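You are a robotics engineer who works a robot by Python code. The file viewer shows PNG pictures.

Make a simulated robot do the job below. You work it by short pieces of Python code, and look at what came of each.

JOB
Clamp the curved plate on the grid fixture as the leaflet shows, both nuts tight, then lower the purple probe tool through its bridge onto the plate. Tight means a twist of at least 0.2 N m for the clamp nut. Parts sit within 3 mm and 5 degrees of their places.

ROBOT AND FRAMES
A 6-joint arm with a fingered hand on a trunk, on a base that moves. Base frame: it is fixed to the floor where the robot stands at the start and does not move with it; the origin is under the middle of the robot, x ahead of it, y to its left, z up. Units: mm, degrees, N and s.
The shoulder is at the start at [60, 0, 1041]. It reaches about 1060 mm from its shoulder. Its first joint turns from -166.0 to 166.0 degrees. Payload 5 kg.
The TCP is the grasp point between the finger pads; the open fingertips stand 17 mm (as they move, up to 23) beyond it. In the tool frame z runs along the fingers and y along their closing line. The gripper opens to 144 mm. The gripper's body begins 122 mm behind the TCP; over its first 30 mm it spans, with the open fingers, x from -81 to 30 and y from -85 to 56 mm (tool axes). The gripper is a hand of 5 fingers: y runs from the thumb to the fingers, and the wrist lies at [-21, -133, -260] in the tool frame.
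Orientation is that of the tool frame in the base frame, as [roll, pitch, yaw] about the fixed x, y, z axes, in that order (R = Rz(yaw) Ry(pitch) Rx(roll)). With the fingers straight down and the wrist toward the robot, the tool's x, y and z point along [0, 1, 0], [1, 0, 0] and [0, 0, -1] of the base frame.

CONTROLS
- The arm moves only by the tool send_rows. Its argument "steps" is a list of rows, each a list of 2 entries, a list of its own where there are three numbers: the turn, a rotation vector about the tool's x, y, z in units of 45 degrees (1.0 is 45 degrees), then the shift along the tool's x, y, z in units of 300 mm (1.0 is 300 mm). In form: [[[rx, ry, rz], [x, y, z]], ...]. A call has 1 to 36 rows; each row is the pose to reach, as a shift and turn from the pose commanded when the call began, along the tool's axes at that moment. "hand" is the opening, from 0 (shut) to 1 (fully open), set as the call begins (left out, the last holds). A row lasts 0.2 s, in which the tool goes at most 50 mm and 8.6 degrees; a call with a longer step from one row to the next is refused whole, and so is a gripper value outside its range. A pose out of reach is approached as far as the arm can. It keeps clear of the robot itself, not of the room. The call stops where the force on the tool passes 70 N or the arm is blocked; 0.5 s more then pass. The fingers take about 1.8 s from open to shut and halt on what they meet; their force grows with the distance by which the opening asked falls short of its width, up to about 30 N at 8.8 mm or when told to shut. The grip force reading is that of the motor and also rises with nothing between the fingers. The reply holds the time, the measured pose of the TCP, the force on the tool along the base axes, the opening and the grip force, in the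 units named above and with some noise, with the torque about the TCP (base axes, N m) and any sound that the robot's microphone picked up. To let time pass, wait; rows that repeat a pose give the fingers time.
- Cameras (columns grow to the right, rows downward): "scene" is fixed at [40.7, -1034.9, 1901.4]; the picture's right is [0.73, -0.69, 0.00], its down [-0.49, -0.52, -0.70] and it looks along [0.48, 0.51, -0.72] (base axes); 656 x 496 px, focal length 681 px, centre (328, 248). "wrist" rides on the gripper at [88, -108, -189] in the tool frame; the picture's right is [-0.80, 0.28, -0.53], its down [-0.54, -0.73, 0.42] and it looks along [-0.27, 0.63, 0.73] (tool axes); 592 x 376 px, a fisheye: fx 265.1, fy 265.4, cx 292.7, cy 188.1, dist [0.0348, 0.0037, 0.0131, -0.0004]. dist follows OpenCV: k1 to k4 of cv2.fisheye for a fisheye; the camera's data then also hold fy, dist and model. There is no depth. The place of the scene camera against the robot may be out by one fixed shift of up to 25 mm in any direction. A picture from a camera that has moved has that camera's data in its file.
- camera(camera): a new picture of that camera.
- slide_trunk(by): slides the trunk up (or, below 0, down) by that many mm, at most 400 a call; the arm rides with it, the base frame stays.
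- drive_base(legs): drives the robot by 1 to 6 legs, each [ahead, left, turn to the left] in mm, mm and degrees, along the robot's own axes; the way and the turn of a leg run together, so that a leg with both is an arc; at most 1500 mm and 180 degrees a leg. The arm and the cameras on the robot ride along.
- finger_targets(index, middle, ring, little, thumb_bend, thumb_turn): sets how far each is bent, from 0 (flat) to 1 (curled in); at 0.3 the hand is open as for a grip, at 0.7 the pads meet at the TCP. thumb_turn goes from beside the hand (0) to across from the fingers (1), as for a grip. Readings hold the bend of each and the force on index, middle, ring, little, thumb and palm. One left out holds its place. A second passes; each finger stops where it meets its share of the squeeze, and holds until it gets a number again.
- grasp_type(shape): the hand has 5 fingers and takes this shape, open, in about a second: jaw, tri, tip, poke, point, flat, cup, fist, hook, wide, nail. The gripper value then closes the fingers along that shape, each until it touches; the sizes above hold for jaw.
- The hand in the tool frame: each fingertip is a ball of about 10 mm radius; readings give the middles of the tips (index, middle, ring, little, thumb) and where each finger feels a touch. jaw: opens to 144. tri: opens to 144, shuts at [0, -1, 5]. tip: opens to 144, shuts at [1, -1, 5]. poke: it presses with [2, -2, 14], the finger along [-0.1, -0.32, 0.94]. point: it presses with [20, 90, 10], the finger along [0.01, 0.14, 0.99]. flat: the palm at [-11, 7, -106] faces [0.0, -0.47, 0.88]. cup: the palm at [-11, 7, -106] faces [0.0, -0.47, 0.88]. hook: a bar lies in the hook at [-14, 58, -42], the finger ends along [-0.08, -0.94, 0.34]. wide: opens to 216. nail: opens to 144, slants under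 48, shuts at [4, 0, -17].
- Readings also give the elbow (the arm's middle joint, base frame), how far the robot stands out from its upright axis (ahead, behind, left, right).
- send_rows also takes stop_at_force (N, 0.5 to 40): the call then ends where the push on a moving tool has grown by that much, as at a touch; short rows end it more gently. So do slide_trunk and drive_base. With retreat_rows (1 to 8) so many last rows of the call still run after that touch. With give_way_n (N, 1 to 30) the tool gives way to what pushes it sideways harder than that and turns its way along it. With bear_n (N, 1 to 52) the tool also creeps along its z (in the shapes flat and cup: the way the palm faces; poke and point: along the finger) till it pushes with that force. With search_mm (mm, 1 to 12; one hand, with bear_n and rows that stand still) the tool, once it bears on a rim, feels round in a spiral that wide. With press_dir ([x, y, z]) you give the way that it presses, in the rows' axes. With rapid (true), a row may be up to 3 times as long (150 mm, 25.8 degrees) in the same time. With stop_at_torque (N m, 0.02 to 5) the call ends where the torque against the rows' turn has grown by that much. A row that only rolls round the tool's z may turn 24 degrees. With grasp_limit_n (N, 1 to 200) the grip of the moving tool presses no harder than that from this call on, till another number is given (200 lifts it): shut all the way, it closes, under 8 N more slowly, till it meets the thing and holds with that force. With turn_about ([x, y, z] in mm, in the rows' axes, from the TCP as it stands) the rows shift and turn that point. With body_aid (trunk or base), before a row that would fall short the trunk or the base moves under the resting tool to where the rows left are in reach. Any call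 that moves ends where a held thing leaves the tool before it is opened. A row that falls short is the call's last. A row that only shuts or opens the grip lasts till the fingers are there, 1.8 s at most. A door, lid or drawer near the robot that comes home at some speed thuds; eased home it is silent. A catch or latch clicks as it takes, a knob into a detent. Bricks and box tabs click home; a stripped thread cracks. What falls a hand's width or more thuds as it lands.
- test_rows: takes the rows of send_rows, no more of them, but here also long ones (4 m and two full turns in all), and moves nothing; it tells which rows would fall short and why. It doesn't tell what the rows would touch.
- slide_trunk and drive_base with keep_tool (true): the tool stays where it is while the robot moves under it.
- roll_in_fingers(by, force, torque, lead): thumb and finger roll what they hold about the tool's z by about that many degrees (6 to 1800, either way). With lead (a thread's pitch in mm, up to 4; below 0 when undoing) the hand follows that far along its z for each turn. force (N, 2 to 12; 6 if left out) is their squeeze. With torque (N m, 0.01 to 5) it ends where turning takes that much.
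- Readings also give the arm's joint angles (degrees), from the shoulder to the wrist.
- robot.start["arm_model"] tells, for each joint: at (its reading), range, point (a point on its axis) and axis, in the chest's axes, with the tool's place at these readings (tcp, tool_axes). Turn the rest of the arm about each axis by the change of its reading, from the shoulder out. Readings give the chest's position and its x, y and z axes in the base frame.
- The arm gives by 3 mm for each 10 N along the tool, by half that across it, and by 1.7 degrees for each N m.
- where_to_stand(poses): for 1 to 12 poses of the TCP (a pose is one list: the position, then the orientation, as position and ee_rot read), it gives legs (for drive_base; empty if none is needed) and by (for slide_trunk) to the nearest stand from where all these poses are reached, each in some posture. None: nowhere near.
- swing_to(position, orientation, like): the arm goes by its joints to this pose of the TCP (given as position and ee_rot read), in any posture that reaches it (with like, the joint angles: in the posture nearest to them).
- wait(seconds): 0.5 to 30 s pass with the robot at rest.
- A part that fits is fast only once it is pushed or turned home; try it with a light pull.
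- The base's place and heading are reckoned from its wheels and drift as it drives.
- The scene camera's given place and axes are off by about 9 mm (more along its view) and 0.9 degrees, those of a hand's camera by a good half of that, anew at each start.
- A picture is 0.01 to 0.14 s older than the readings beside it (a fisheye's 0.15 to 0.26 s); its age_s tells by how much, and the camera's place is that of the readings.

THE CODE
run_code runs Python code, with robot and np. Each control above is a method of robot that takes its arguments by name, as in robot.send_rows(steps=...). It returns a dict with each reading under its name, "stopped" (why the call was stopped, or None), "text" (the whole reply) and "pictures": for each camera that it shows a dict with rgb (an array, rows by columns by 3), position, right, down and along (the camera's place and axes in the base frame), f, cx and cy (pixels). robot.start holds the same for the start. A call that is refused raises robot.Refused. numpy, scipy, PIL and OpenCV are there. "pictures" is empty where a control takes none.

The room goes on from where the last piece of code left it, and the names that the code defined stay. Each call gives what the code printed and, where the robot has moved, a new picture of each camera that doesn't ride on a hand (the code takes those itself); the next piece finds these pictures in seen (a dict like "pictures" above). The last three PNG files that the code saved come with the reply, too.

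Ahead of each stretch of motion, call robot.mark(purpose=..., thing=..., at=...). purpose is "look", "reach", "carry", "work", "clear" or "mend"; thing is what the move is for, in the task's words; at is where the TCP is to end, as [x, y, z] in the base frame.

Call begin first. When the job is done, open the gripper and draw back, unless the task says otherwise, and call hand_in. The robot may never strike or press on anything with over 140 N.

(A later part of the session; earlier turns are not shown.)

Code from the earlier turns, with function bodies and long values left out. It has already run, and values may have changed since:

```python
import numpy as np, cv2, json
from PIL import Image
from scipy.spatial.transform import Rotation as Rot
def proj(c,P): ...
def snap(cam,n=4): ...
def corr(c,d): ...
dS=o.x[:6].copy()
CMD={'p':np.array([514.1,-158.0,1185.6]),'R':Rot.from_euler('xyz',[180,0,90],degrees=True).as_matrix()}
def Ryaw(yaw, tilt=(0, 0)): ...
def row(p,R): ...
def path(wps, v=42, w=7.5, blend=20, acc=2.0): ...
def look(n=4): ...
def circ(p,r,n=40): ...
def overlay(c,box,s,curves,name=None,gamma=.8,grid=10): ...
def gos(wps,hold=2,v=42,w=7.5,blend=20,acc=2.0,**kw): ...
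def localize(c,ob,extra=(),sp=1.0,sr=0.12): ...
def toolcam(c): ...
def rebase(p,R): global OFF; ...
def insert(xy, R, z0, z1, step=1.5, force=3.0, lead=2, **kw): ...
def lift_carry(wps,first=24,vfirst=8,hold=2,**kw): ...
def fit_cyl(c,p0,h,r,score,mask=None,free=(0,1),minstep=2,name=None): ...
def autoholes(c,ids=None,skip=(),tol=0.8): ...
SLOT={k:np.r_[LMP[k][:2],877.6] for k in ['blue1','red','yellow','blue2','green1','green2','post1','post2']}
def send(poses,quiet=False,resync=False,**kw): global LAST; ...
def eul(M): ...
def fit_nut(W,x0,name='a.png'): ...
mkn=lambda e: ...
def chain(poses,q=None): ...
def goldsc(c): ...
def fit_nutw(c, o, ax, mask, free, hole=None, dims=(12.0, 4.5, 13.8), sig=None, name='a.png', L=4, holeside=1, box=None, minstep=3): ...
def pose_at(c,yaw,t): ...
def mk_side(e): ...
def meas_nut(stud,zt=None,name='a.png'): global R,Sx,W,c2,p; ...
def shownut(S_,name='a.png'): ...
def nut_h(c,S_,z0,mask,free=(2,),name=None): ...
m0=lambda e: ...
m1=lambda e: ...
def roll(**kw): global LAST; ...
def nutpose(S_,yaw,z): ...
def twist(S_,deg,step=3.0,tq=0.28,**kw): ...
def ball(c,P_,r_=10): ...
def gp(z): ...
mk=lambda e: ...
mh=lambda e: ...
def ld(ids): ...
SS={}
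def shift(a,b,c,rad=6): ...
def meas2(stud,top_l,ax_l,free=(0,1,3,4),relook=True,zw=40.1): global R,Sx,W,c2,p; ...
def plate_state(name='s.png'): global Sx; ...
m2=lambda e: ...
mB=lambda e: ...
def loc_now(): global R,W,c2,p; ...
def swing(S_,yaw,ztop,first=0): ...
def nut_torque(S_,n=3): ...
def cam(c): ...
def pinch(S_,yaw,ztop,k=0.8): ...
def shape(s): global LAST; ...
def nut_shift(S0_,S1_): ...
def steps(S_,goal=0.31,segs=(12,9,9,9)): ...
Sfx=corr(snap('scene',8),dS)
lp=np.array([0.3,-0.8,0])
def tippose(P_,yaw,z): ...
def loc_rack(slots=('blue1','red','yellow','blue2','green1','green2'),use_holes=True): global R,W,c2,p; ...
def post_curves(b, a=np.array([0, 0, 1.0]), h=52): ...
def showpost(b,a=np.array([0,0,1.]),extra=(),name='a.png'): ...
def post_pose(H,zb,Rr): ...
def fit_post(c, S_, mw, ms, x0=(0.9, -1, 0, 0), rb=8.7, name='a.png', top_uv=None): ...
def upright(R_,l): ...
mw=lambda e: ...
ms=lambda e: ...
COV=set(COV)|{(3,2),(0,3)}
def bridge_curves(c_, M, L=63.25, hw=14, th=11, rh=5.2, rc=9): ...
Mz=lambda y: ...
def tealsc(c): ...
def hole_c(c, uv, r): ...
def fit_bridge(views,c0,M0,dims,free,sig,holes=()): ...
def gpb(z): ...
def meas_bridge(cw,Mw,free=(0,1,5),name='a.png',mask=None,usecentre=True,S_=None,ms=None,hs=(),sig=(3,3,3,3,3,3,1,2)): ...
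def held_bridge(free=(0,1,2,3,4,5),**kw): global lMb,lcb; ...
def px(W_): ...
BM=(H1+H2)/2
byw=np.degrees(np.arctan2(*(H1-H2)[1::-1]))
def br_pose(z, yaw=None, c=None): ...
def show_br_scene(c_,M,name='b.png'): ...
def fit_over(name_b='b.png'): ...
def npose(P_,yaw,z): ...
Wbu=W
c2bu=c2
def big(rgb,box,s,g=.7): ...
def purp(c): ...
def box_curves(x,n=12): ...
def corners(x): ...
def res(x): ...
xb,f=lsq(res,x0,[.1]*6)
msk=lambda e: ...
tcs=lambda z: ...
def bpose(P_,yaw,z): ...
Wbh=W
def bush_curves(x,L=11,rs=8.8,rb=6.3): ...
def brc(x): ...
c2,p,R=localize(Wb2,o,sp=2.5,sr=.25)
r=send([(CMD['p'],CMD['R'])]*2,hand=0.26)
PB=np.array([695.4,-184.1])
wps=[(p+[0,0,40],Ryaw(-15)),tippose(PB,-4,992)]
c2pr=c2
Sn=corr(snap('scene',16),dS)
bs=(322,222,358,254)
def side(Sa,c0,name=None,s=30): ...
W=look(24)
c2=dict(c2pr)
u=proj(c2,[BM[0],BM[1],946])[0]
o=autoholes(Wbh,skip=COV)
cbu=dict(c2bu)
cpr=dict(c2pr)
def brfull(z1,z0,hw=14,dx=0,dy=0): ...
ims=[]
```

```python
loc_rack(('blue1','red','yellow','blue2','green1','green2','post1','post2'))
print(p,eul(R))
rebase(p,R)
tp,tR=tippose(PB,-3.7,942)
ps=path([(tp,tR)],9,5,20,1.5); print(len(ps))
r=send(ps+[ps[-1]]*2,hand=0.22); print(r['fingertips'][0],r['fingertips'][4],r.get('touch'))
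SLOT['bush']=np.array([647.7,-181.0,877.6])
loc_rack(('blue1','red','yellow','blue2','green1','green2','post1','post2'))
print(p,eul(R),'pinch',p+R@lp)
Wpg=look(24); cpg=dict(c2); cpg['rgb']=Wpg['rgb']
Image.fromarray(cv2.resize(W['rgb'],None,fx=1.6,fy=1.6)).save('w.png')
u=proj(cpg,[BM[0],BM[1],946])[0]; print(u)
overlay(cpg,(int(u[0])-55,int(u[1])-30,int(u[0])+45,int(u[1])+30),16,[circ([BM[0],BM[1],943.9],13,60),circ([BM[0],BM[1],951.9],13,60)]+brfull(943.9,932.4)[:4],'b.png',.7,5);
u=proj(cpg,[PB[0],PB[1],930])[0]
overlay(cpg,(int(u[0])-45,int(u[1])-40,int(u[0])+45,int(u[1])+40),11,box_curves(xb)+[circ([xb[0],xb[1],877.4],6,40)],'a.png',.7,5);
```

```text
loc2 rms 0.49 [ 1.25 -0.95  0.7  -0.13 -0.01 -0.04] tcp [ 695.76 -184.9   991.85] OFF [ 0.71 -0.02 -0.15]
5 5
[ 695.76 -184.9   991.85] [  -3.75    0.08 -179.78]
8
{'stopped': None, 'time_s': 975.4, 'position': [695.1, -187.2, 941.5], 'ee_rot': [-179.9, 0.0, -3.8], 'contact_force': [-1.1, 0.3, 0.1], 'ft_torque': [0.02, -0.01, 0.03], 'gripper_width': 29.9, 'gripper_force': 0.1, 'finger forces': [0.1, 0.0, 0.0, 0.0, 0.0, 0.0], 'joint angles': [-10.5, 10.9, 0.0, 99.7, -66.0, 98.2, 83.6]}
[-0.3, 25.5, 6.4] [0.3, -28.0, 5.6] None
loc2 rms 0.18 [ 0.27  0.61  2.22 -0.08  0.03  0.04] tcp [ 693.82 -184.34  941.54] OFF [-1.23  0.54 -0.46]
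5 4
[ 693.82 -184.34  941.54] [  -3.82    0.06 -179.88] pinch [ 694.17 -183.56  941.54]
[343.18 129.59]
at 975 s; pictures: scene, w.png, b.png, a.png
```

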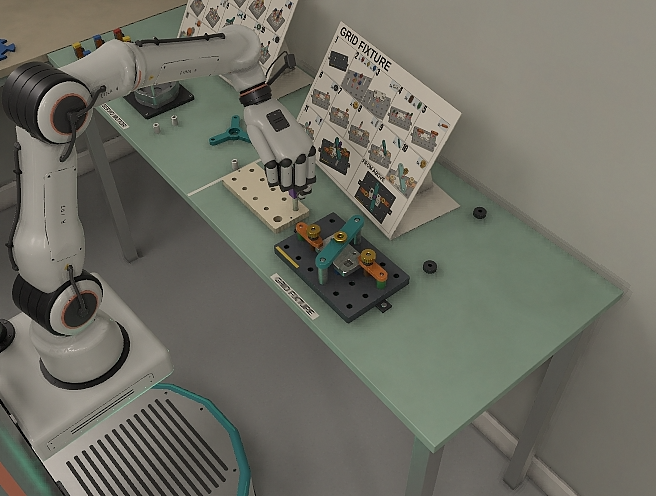

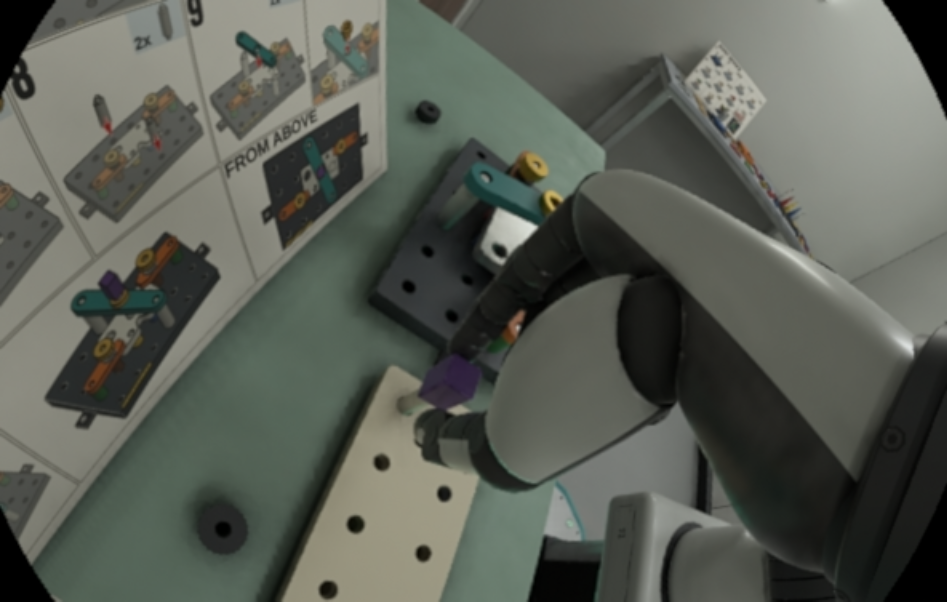

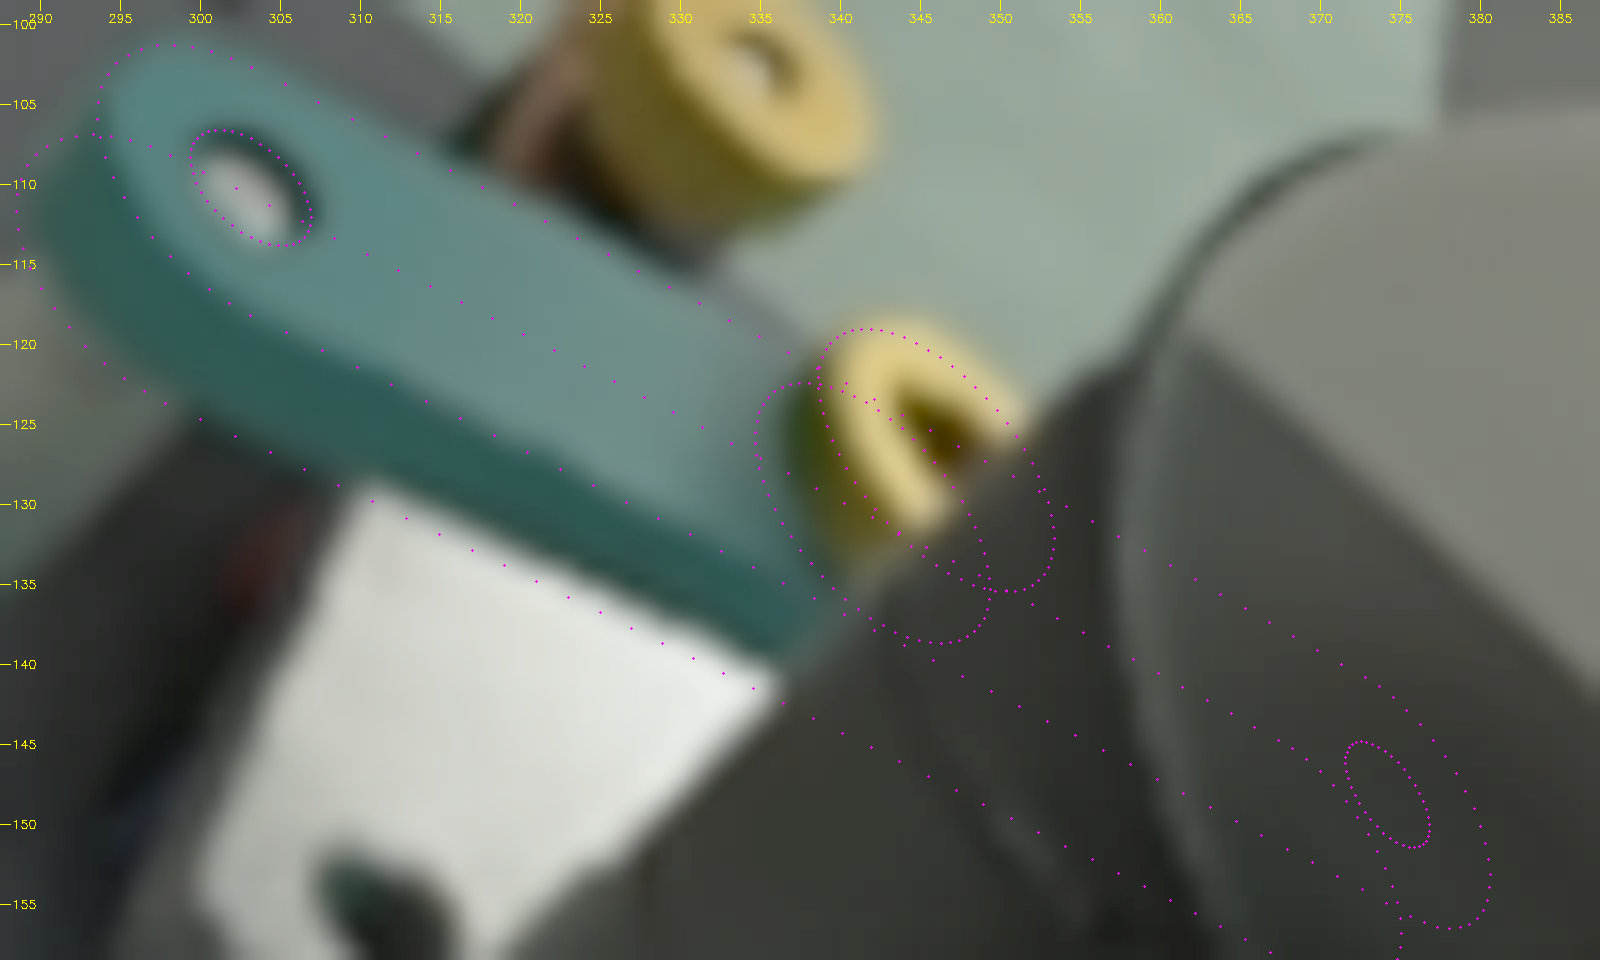

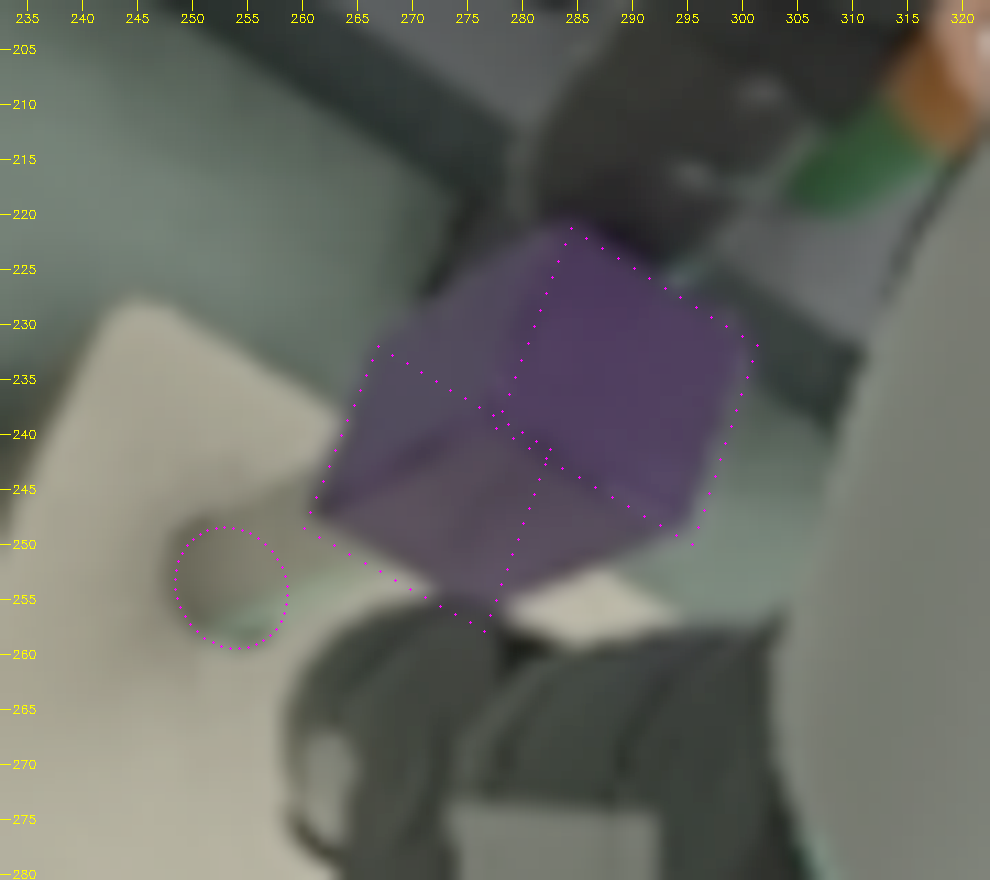

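```python
rebase(p,R)
tp=p+np.array([1.1,-0.5,0])
r=send([(tp,R)]*1)
r=send([(tp,R)]*3,hand=0,grasp_limit_n=12); print(r['fingertips'][0],r['fingertips'][4],r.get('touch'))
loc_rack(('blue1','red','yellow','blue2','green1','green2','post1','post2'))
print(p,eul(R),'pinch',p+R@lp)
Wpg=look(16); cpg=dict(c2); cpg['rgb']=Wpg['rgb']; ppg,Rpg=p.copy(),R.copy()
overlay(cpg,(235,200,325,280),11,box_curves(xb)+[circ([xb[0],xb[1],877.4],6,40)],'a.png',.7,5);
```

```text
{'stopped': None, 'time_s': 976.0, 'position': [697.1, -188.2, 942.6], 'ee_rot': [-179.9, 0.0, -3.8], 'contact_force': [-0.9, 0.4, -0.7], 'ft_torque': [0.0, -0.02, 0.0], 'gripper_width': 30.1, 'gripper_force': 0.1, 'finger forces': [0.0, 0.0, 0.0, 0.1, 0.1, 0.0], 'joint angles': [-10.4, 11.1, 0.0, 99.5, -66.0, 98.2, 83.6]}
{'stopped': None, 'time_s': 977.9, 'position': [697.1, -188.2, 942.4], 'ee_rot': [-179.9, 0.0, -3.8], 'contact_force': [0.1, -0.6, -0.5], 'ft_torque': [-0.01, -0.02, 0.02], 'gripper_width': 13.5, 'gripper_force': 12.1, 'finger forces': [11.5, 0.0, 0.0, 0.1, 11.4, 0.1], 'joint angles': [-10.4, 11.1, 0.0, 99.5, -66.0, 98.1, 83.6]}
[0.8, 16.1, 6.5] [0.1, -18.7, 3.5] [[1.1, 9.3, 5.5], None, None, None, [0.2, -10.3, 3.7]]
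loc2 rms 0.19 [ 1.2  -0.48  1.01 -0.02  0.02 -0.02] tcp [ 695.17 -184.67  941.1 ] OFF [ 0.25  0.17 -0.43]
5 4
[ 695.17 -184.67  941.1 ] [  -3.83    0.06 -179.9 ] pinch [ 695.52 -183.89  941.1 ]
at 978 s; pictures: scene, a.png
```

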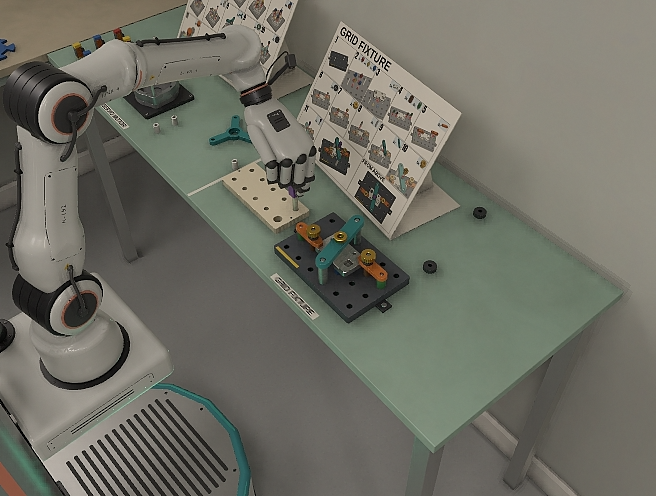

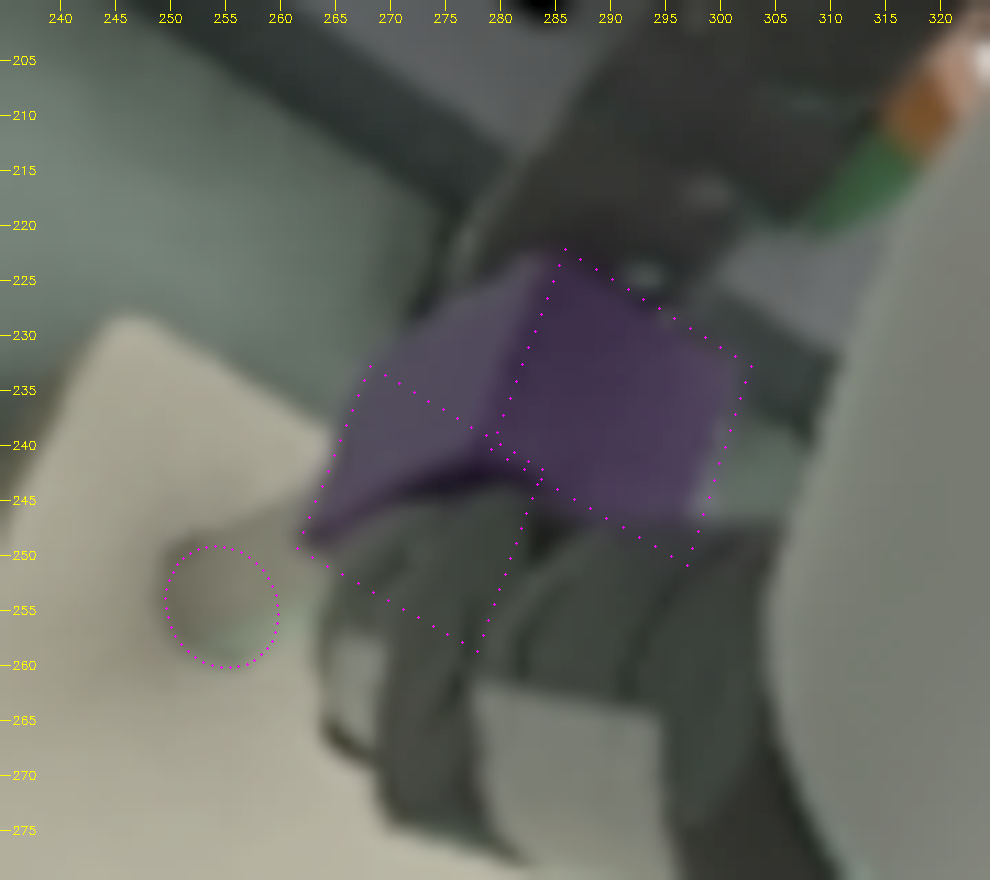

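```python
rebase(p,R)
robot.mark(purpose='carry',thing='purple probe tool',at=[658.5,-364.4,985.0])
wps=[(np.array([p[0],p[1],1052]),R),tippose(BM,-4,1052),tippose(BM,-4,1040)]
t=robot.test_rows(steps=[row(*w) for w in wps]); print(t['text'][:300])
r=lift_carry(wps,first=24,vfirst=8)
print(loc_now()); print(p,eul(R))
Wph=look(24); cph=dict(c2); cph['rgb']=Wph['rgb']
Image.fromarray(cv2.resize(W['rgb'],None,fx=1.6,fy=1.6)).save('w.png')
def probe_curves(x,L=77,a=18.4,zt=-8.3,zb=23.3,rs=6):
    # x: head axis point at tool z=5 (x,y), tilt rx, ry, spin
    Rr=Rot.from_rotvec(np.radians([x[2],x[3],0])).as_matrix(); o=np.array([x[0],x[1],5.])
    cs=box_curves([0,0,x[4],a,zt-5,zb-5])+[circ([0,0,zb-5],rs,40),circ([0,0,L-5],rs,40)]
    return [c@Rr.T+o for c in cs]
overlay(toolcam(Wph),(225,205,315,285),12,probe_curves([0.3,-0.8,0,0,0]),'a.png',.6,5);
Sn=corr(snap('scene',16),dS)
overlay(Sn,(315,185,370,250),14,[c@R.T+p for c in probe_curves([0.3,-0.8,0,0,0])],'c.png',.7,10);
```

```text
every row is in reach
fingertips at the last pose, as now bent (base frame): [[660.0, -383.0, 1035.0], [649.0, -361.0, 1122.0], [626.0, -355.0, 1132.0], [609.0, -354.0, 1140.0], [662.0, -348.0, 1037.0]]
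{'stopped': None, 'time_s': 981.0, 'position': [660.4, -366.9, 1040.7], 'ee_rot': [179.7, 0.1, -3.8], 'contact_force': [0.3, -0.6, -0.8], 'ft_torque': [0.02, 0.0, 0.0], 'gripper_width': 13.5, 'gripper_force': 12.1, 'finger forces': [11.5, 0.0, 0.0, 0.0, 11.4, 0.1], 'joint angles': [10.7, 2.8, 0.0, 95.5, -66.2, 94.8, 61.0]}
tips [0.8, 16.1, 6.5] [0.1, -18.7, 3.5] [[0.9, 8.8, 6.4], None, None, None, [-0.2, -10.3, 3.7]]
loc n 9 rms 0.12 corr [ 0.45  0.03 -0.58 -0.23  0.06 -0.24] tcp [ 658.48 -364.32 1041.16] OFF [-0.07  0.03  1.16] rot [-0.02 -0.32 -0.31]
9
[ 658.48 -364.32 1041.16] [ -3.69   0.32 179.98]
at 981 s; pictures: scene, w.png, a.png, c.png
```

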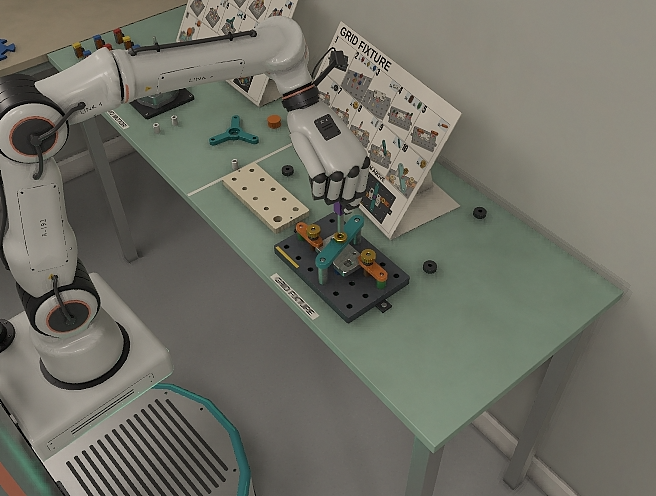

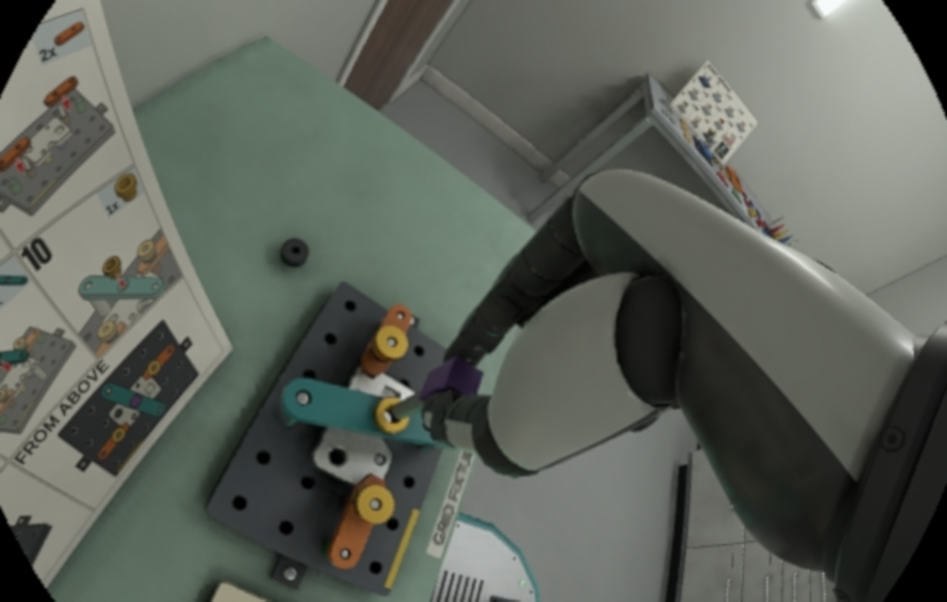

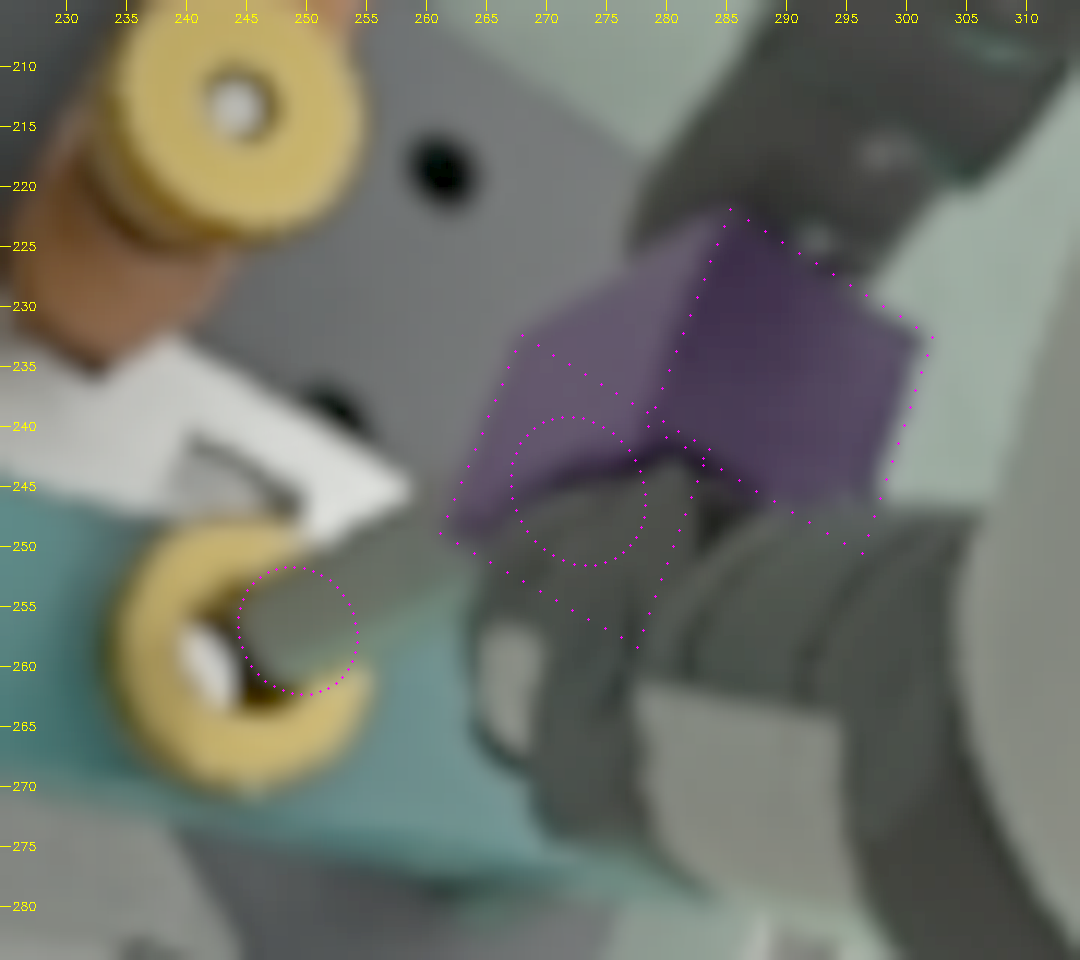

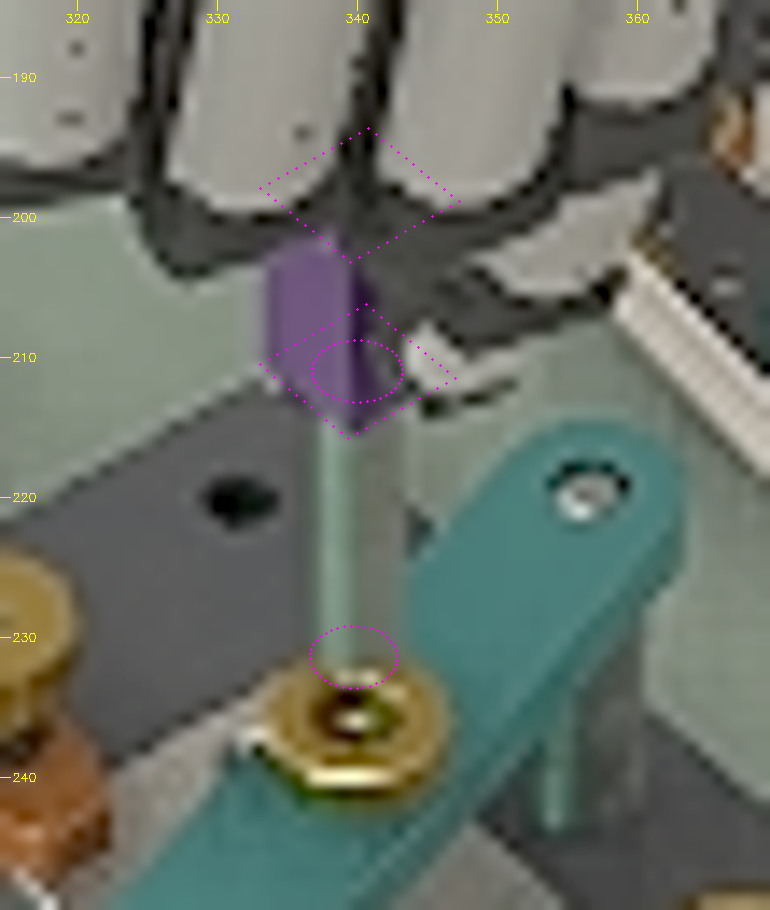

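```python
sc=goldsc(cph)
msk=lambda e: not (e[0]>248.5 and e[1]<260)
xbu=fit_cyl(cph,[BM[0],BM[1],945.0],7,13,sc,msk,free=(0,1,3))
bx=(228,238,270,276)
tipc=lambda x:[c@R.T+p for c in probe_curves(x)[2:]]
xpr=[0.3,-0.8,0,0,0]
def sil_lines(c,x):
    cs=tipc(x); A=cs[0].mean(0); B=cs[1].mean(0); ax=(B-A)/np.linalg.norm(B-A); v=np.cross(ax,A-np.array(c['position'])); v/=np.linalg.norm(v)
    return [np.linspace(A+s*6*v,B+s*6*v,40) for s in (1,-1)]+[cs[1]]
a=overlay(cph,bx,22,[circ([BM[0],BM[1],952.4],12.5,60),circ([BM[0],BM[1],951.4],6.5,60)]+sil_lines(cph,xpr),None,.7,5)
b=overlay(Sn,(326,208,354,246),22,[circ([BM[0],BM[1],952.4],12.5,60)]+sil_lines(Sn,xpr),None,.7,5)
Image.fromarray(np.hstack([a,b])).save('a.png')
print('tip',p+R@[0.3,-0.8,77])
```

```text
cyl [ 657.43 -365.04    7.     12.32] n 38 rms px 0.19
tip [ 658.4  -363.54  964.16]
at 981 s; pictures: a.png
```

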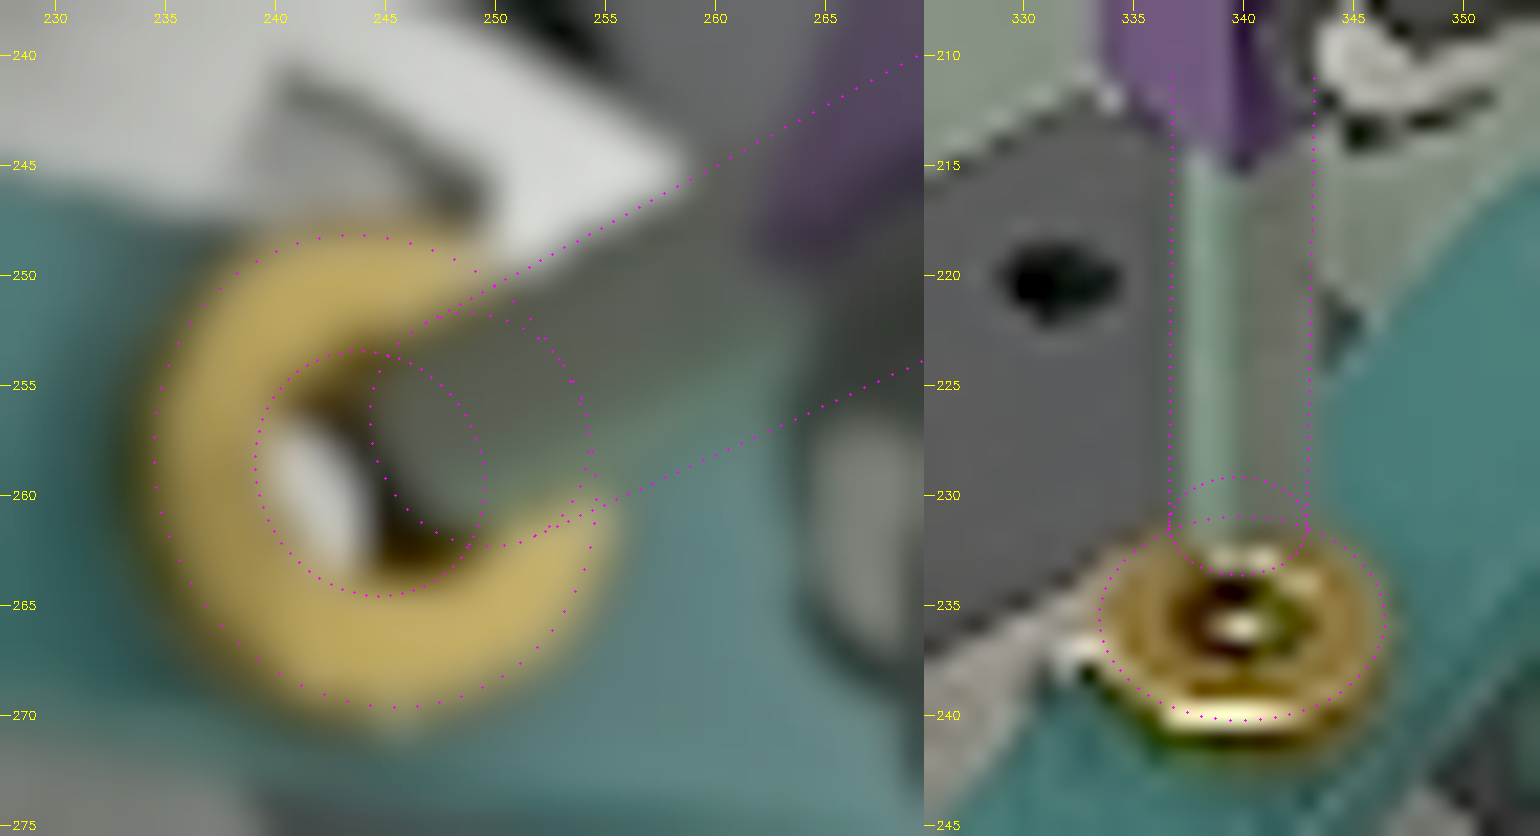

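```python
rebase(p,R)
robot.mark(purpose='work',thing='purple probe tool',at=[658.6,-364.3,984.0])
Rt=Ryaw(-3.8); lt=np.array([0.3,-0.4,77.]); tp=np.array([658.6,-364.0,0])-Rt@lt
print(p,tp)
r=insert(tp[:2],Rt,1035,977,step=2.0,force=3.0,lead=2)
print(loc_now()); print(p,eul(R),'tip',p+R@lt)
Sn=corr(snap('scene',16),dS)
a=overlay(toolcam(W),(235,205,315,280),11,probe_curves([0.3,-0.8,0,0,0])[:2],None,.6,5)
b=overlay(Sn,(315,205,365,260),15,[c@R.T+p for c in probe_curves([0.3,-0.8,0,0,0])],None,.7,10)
Image.fromarray(np.hstack([a,b])).save('a.png')
```

```text
[ 658.48 -364.32 1041.16] [ 658.27 -364.38   77.  ]
{'stopped': "stopped in row 31: the force on the tool changed by as much as was asked; the commanded pose now lies on the row's line, as far along as the tool got", 'time_s': 987.7, 'position': [661.5, -367.6, 982.5], 'ee_rot': [179.9, -0.4, -4.2], 'contact_force': [0.8, -1.2, -0.1], 'ft_torque': [0.0, 0.01, -0.03], 'gripper_width': 13.4, 'gripper_force': 11.7, 'finger forces': [9.0, 0.0, 0.0, 0.0, 8.7, 0.0], 'joint angles': [10.6, 3.8, 0.0, 102.7, -64.1, 86.4, 70.4]}
tips [0.7, 14.4, 5.3] [0.0, -15.8, 3.3] [[1.3, 8.6, 5.7], None, None, None, [0.3, -9.5, 4.4]]
loc n 8 rms 0.10 corr [ 0.27 -1.2   1.8  -0.03  0.02 -0.01] tcp [ 658.71 -364.14  981.83] OFF [ 0.44  0.24 -0.67] rot [-0.31  0.44  0.45]
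8
[ 658.71 -364.14  981.83] [ -4.24  -0.44 179.69] tip [ 659.6  -364.22  904.84]
at 988 s; pictures: scene, a.png
```

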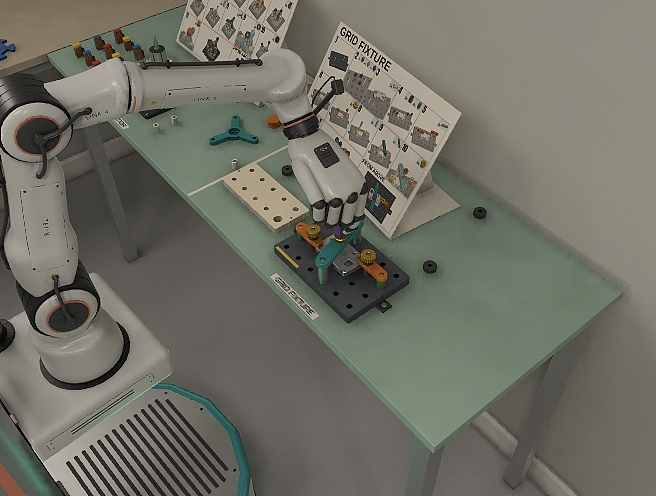

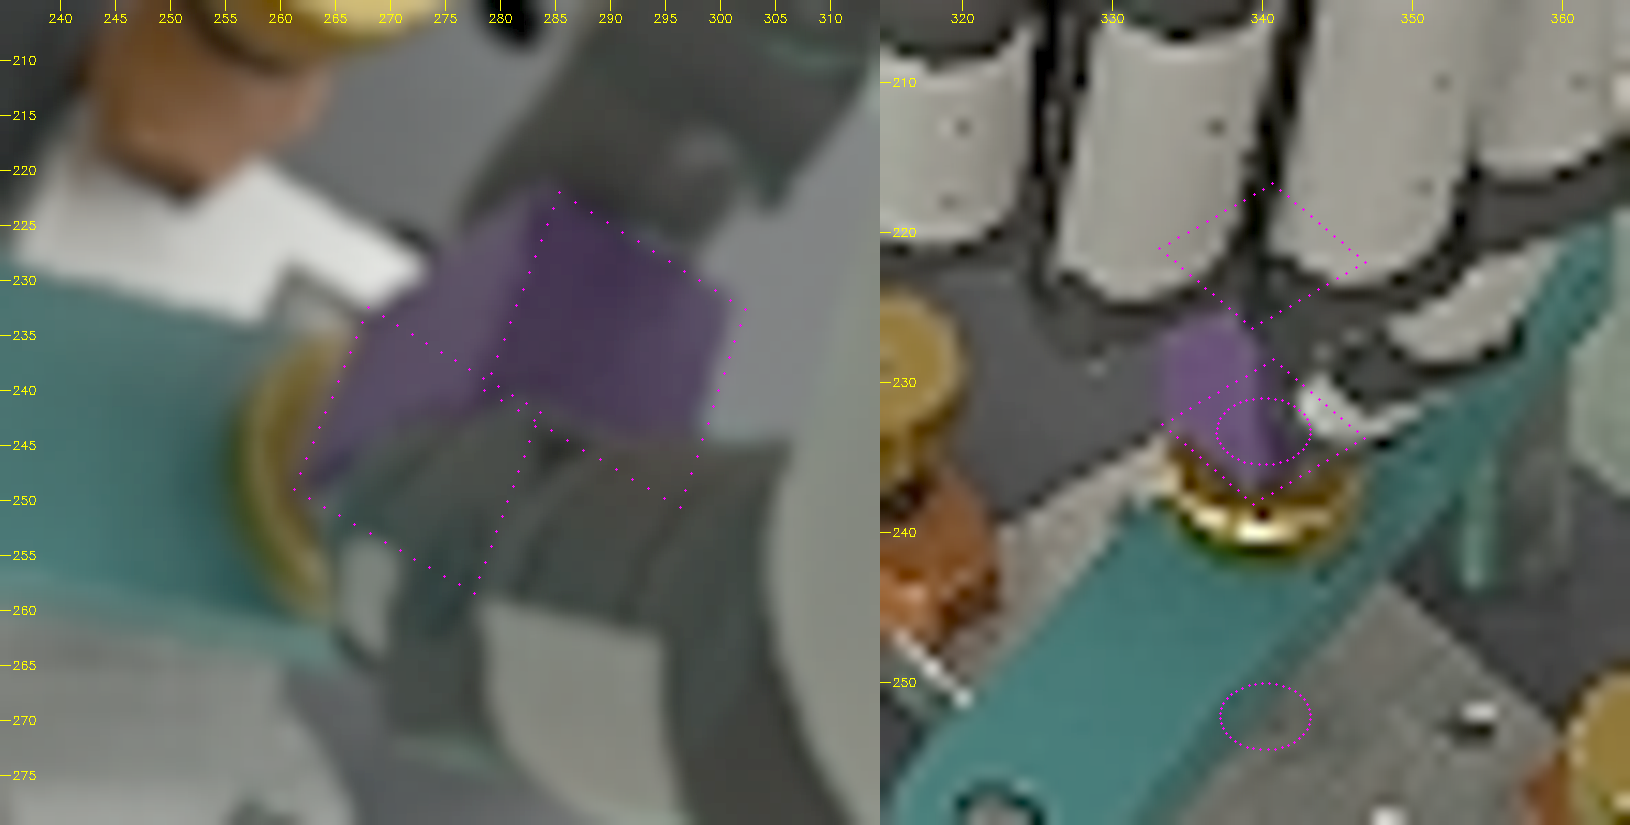

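```python
tc=toolcam(W); tipw=np.array([658.8,-363.8,906.5]); cpos=np.array(tc['position'])
for P_,yw in [((620,-190,1030),-30),((600,-170,1030),-30),((580,-170,1030),-30),((580,-170,1030),-15),((560,-170,1040),-20),((560,-150,1030),-20),((540,-170,1040),-4),((540,-150,1030),-10)]:
    Rr=Ryaw(yw); P_=np.array(P_,float); q=Rr.T@(tipw-P_); cw=P_+Rr@cpos; d=cw-tipw
    print(P_,yw,np.round(proj(tc,q)[0]),'cross angle %.0f'%np.degrees(np.arctan2(d@[-0.25,0.968,0],d[2])),'dist %.0f'%np.linalg.norm(d))
```

```text
[ 620. -190. 1030.] -30 [203. 142.] cross angle 32 dist 395
[ 600. -170. 1030.] -30 [190. 128.] cross angle 36 dist 403
[ 580. -170. 1030.] -30 [177. 126.] cross angle 36 dist 400
[ 580. -170. 1030.] -15 [211. 125.] cross angle 40 dist 418
[ 560. -170. 1040.] -20 [186. 124.] cross angle 38 dist 419
[ 560. -150. 1030.] -20 [191. 111.] cross angle 41 dist 424
[ 540. -170. 1040.] -4 [212. 121.] cross angle 43 dist 438
[ 540. -150. 1030.] -10 [205. 107.] cross angle 44 dist 437
at 988 s; pictures: none, as the robot has not moved
```

```python
robot.mark(purpose='clear',thing='purple probe tool',at=[570.0,-170.0,1050.0])
rebase(p,R)
wps=[(p+[0,0,66],R),(np.array([570,-170,1050.]),Ryaw(-15))]
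print(robot.test_rows(steps=[row(*w) for w in wps])['text'][:120])
r=send([(CMD['p'],CMD['R'])]*1,hand=0.27); print(r['fingertips'][0],r['fingertips'][4],r.get('touch'))
assert max(r['finger forces'])<1.5
gos(wps,hold=2,v=32,blend=20,hand=1.0)
print(loc_now()); print(p,eul(R))
Wf=look(32); cf=dict(c2); cf['rgb']=Wf['rgb']
u=proj(cf,[BM[0],BM[1],920])[0]; b=(int(u[0])-75,int(u[1])-70,int(u[0])+75,int(u[1])+85)
Image.fromarray(big(cf['rgb'],b,8,.7)).save('w.png')
Sn=corr(snap('scene',32),dS)
Image.fromarray(big(Sn['rgb'],(268,195,420,328),9,.75)).save('c.png')
plate_state('s.png')
```

```text
every row is in reach
fingertips at the last pose, as now bent (base frame): [[569.0, -188.0, 1045.0], [560.0, -168.0, 1
{'stopped': None, 'time_s': 989.4, 'position': [661.5, -367.5, 982.5], 'ee_rot': [179.9, -0.4, -4.2], 'contact_force': [0.0, -1.1, -0.5], 'ft_torque': [0.03, 0.0, -0.01], 'gripper_width': 40.9, 'gripper_force': 0.3, 'finger forces': [0.1, 0.0, 0.0, 0.1, 0.0, 0.0], 'joint angles': [10.6, 3.8, 0.0, 102.7, -64.1, 86.4, 70.4]}
[0.3, 28.8, 4.4] [0.4, -31.1, 4.8] None
{'stopped': None, 'time_s': 992.4, 'position': [570.3, -174.5, 1050.2], 'ee_rot': [179.9, 0.2, -14.9], 'contact_force': [0.2, 0.6, -0.5], 'ft_torque': [-0.01, 0.0, 0.02], 'gripper_width': 131.3, 'gripper_force': 0.0, 'finger forces': [0.0, 0.0, 0.0, 0.0, 0.1, 0.1], 'joint angles': [-14.9, -6.5, 0.0, 104.1, -76.9, 126.4, 73.9]}
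loc n 8 rms 0.10 corr [ 0.53 -1.48 -0.04 -0.05  0.07  0.06] tcp [ 568.3  -170.01 1051.89] OFF [-1.7  -0.01  1.89] rot [-0.22 -0.34 -0.09]
8
[ 568.3  -170.01 1051.89] [-14.91   0.34 179.78]
pocket (0.0, 0.2, 0.88) corner (0.3, 0.0, 0.84) heelB (-0.1, 0.4, 0.85)
at 1004 s; pictures: scene, w.png, c.png, s.png
```

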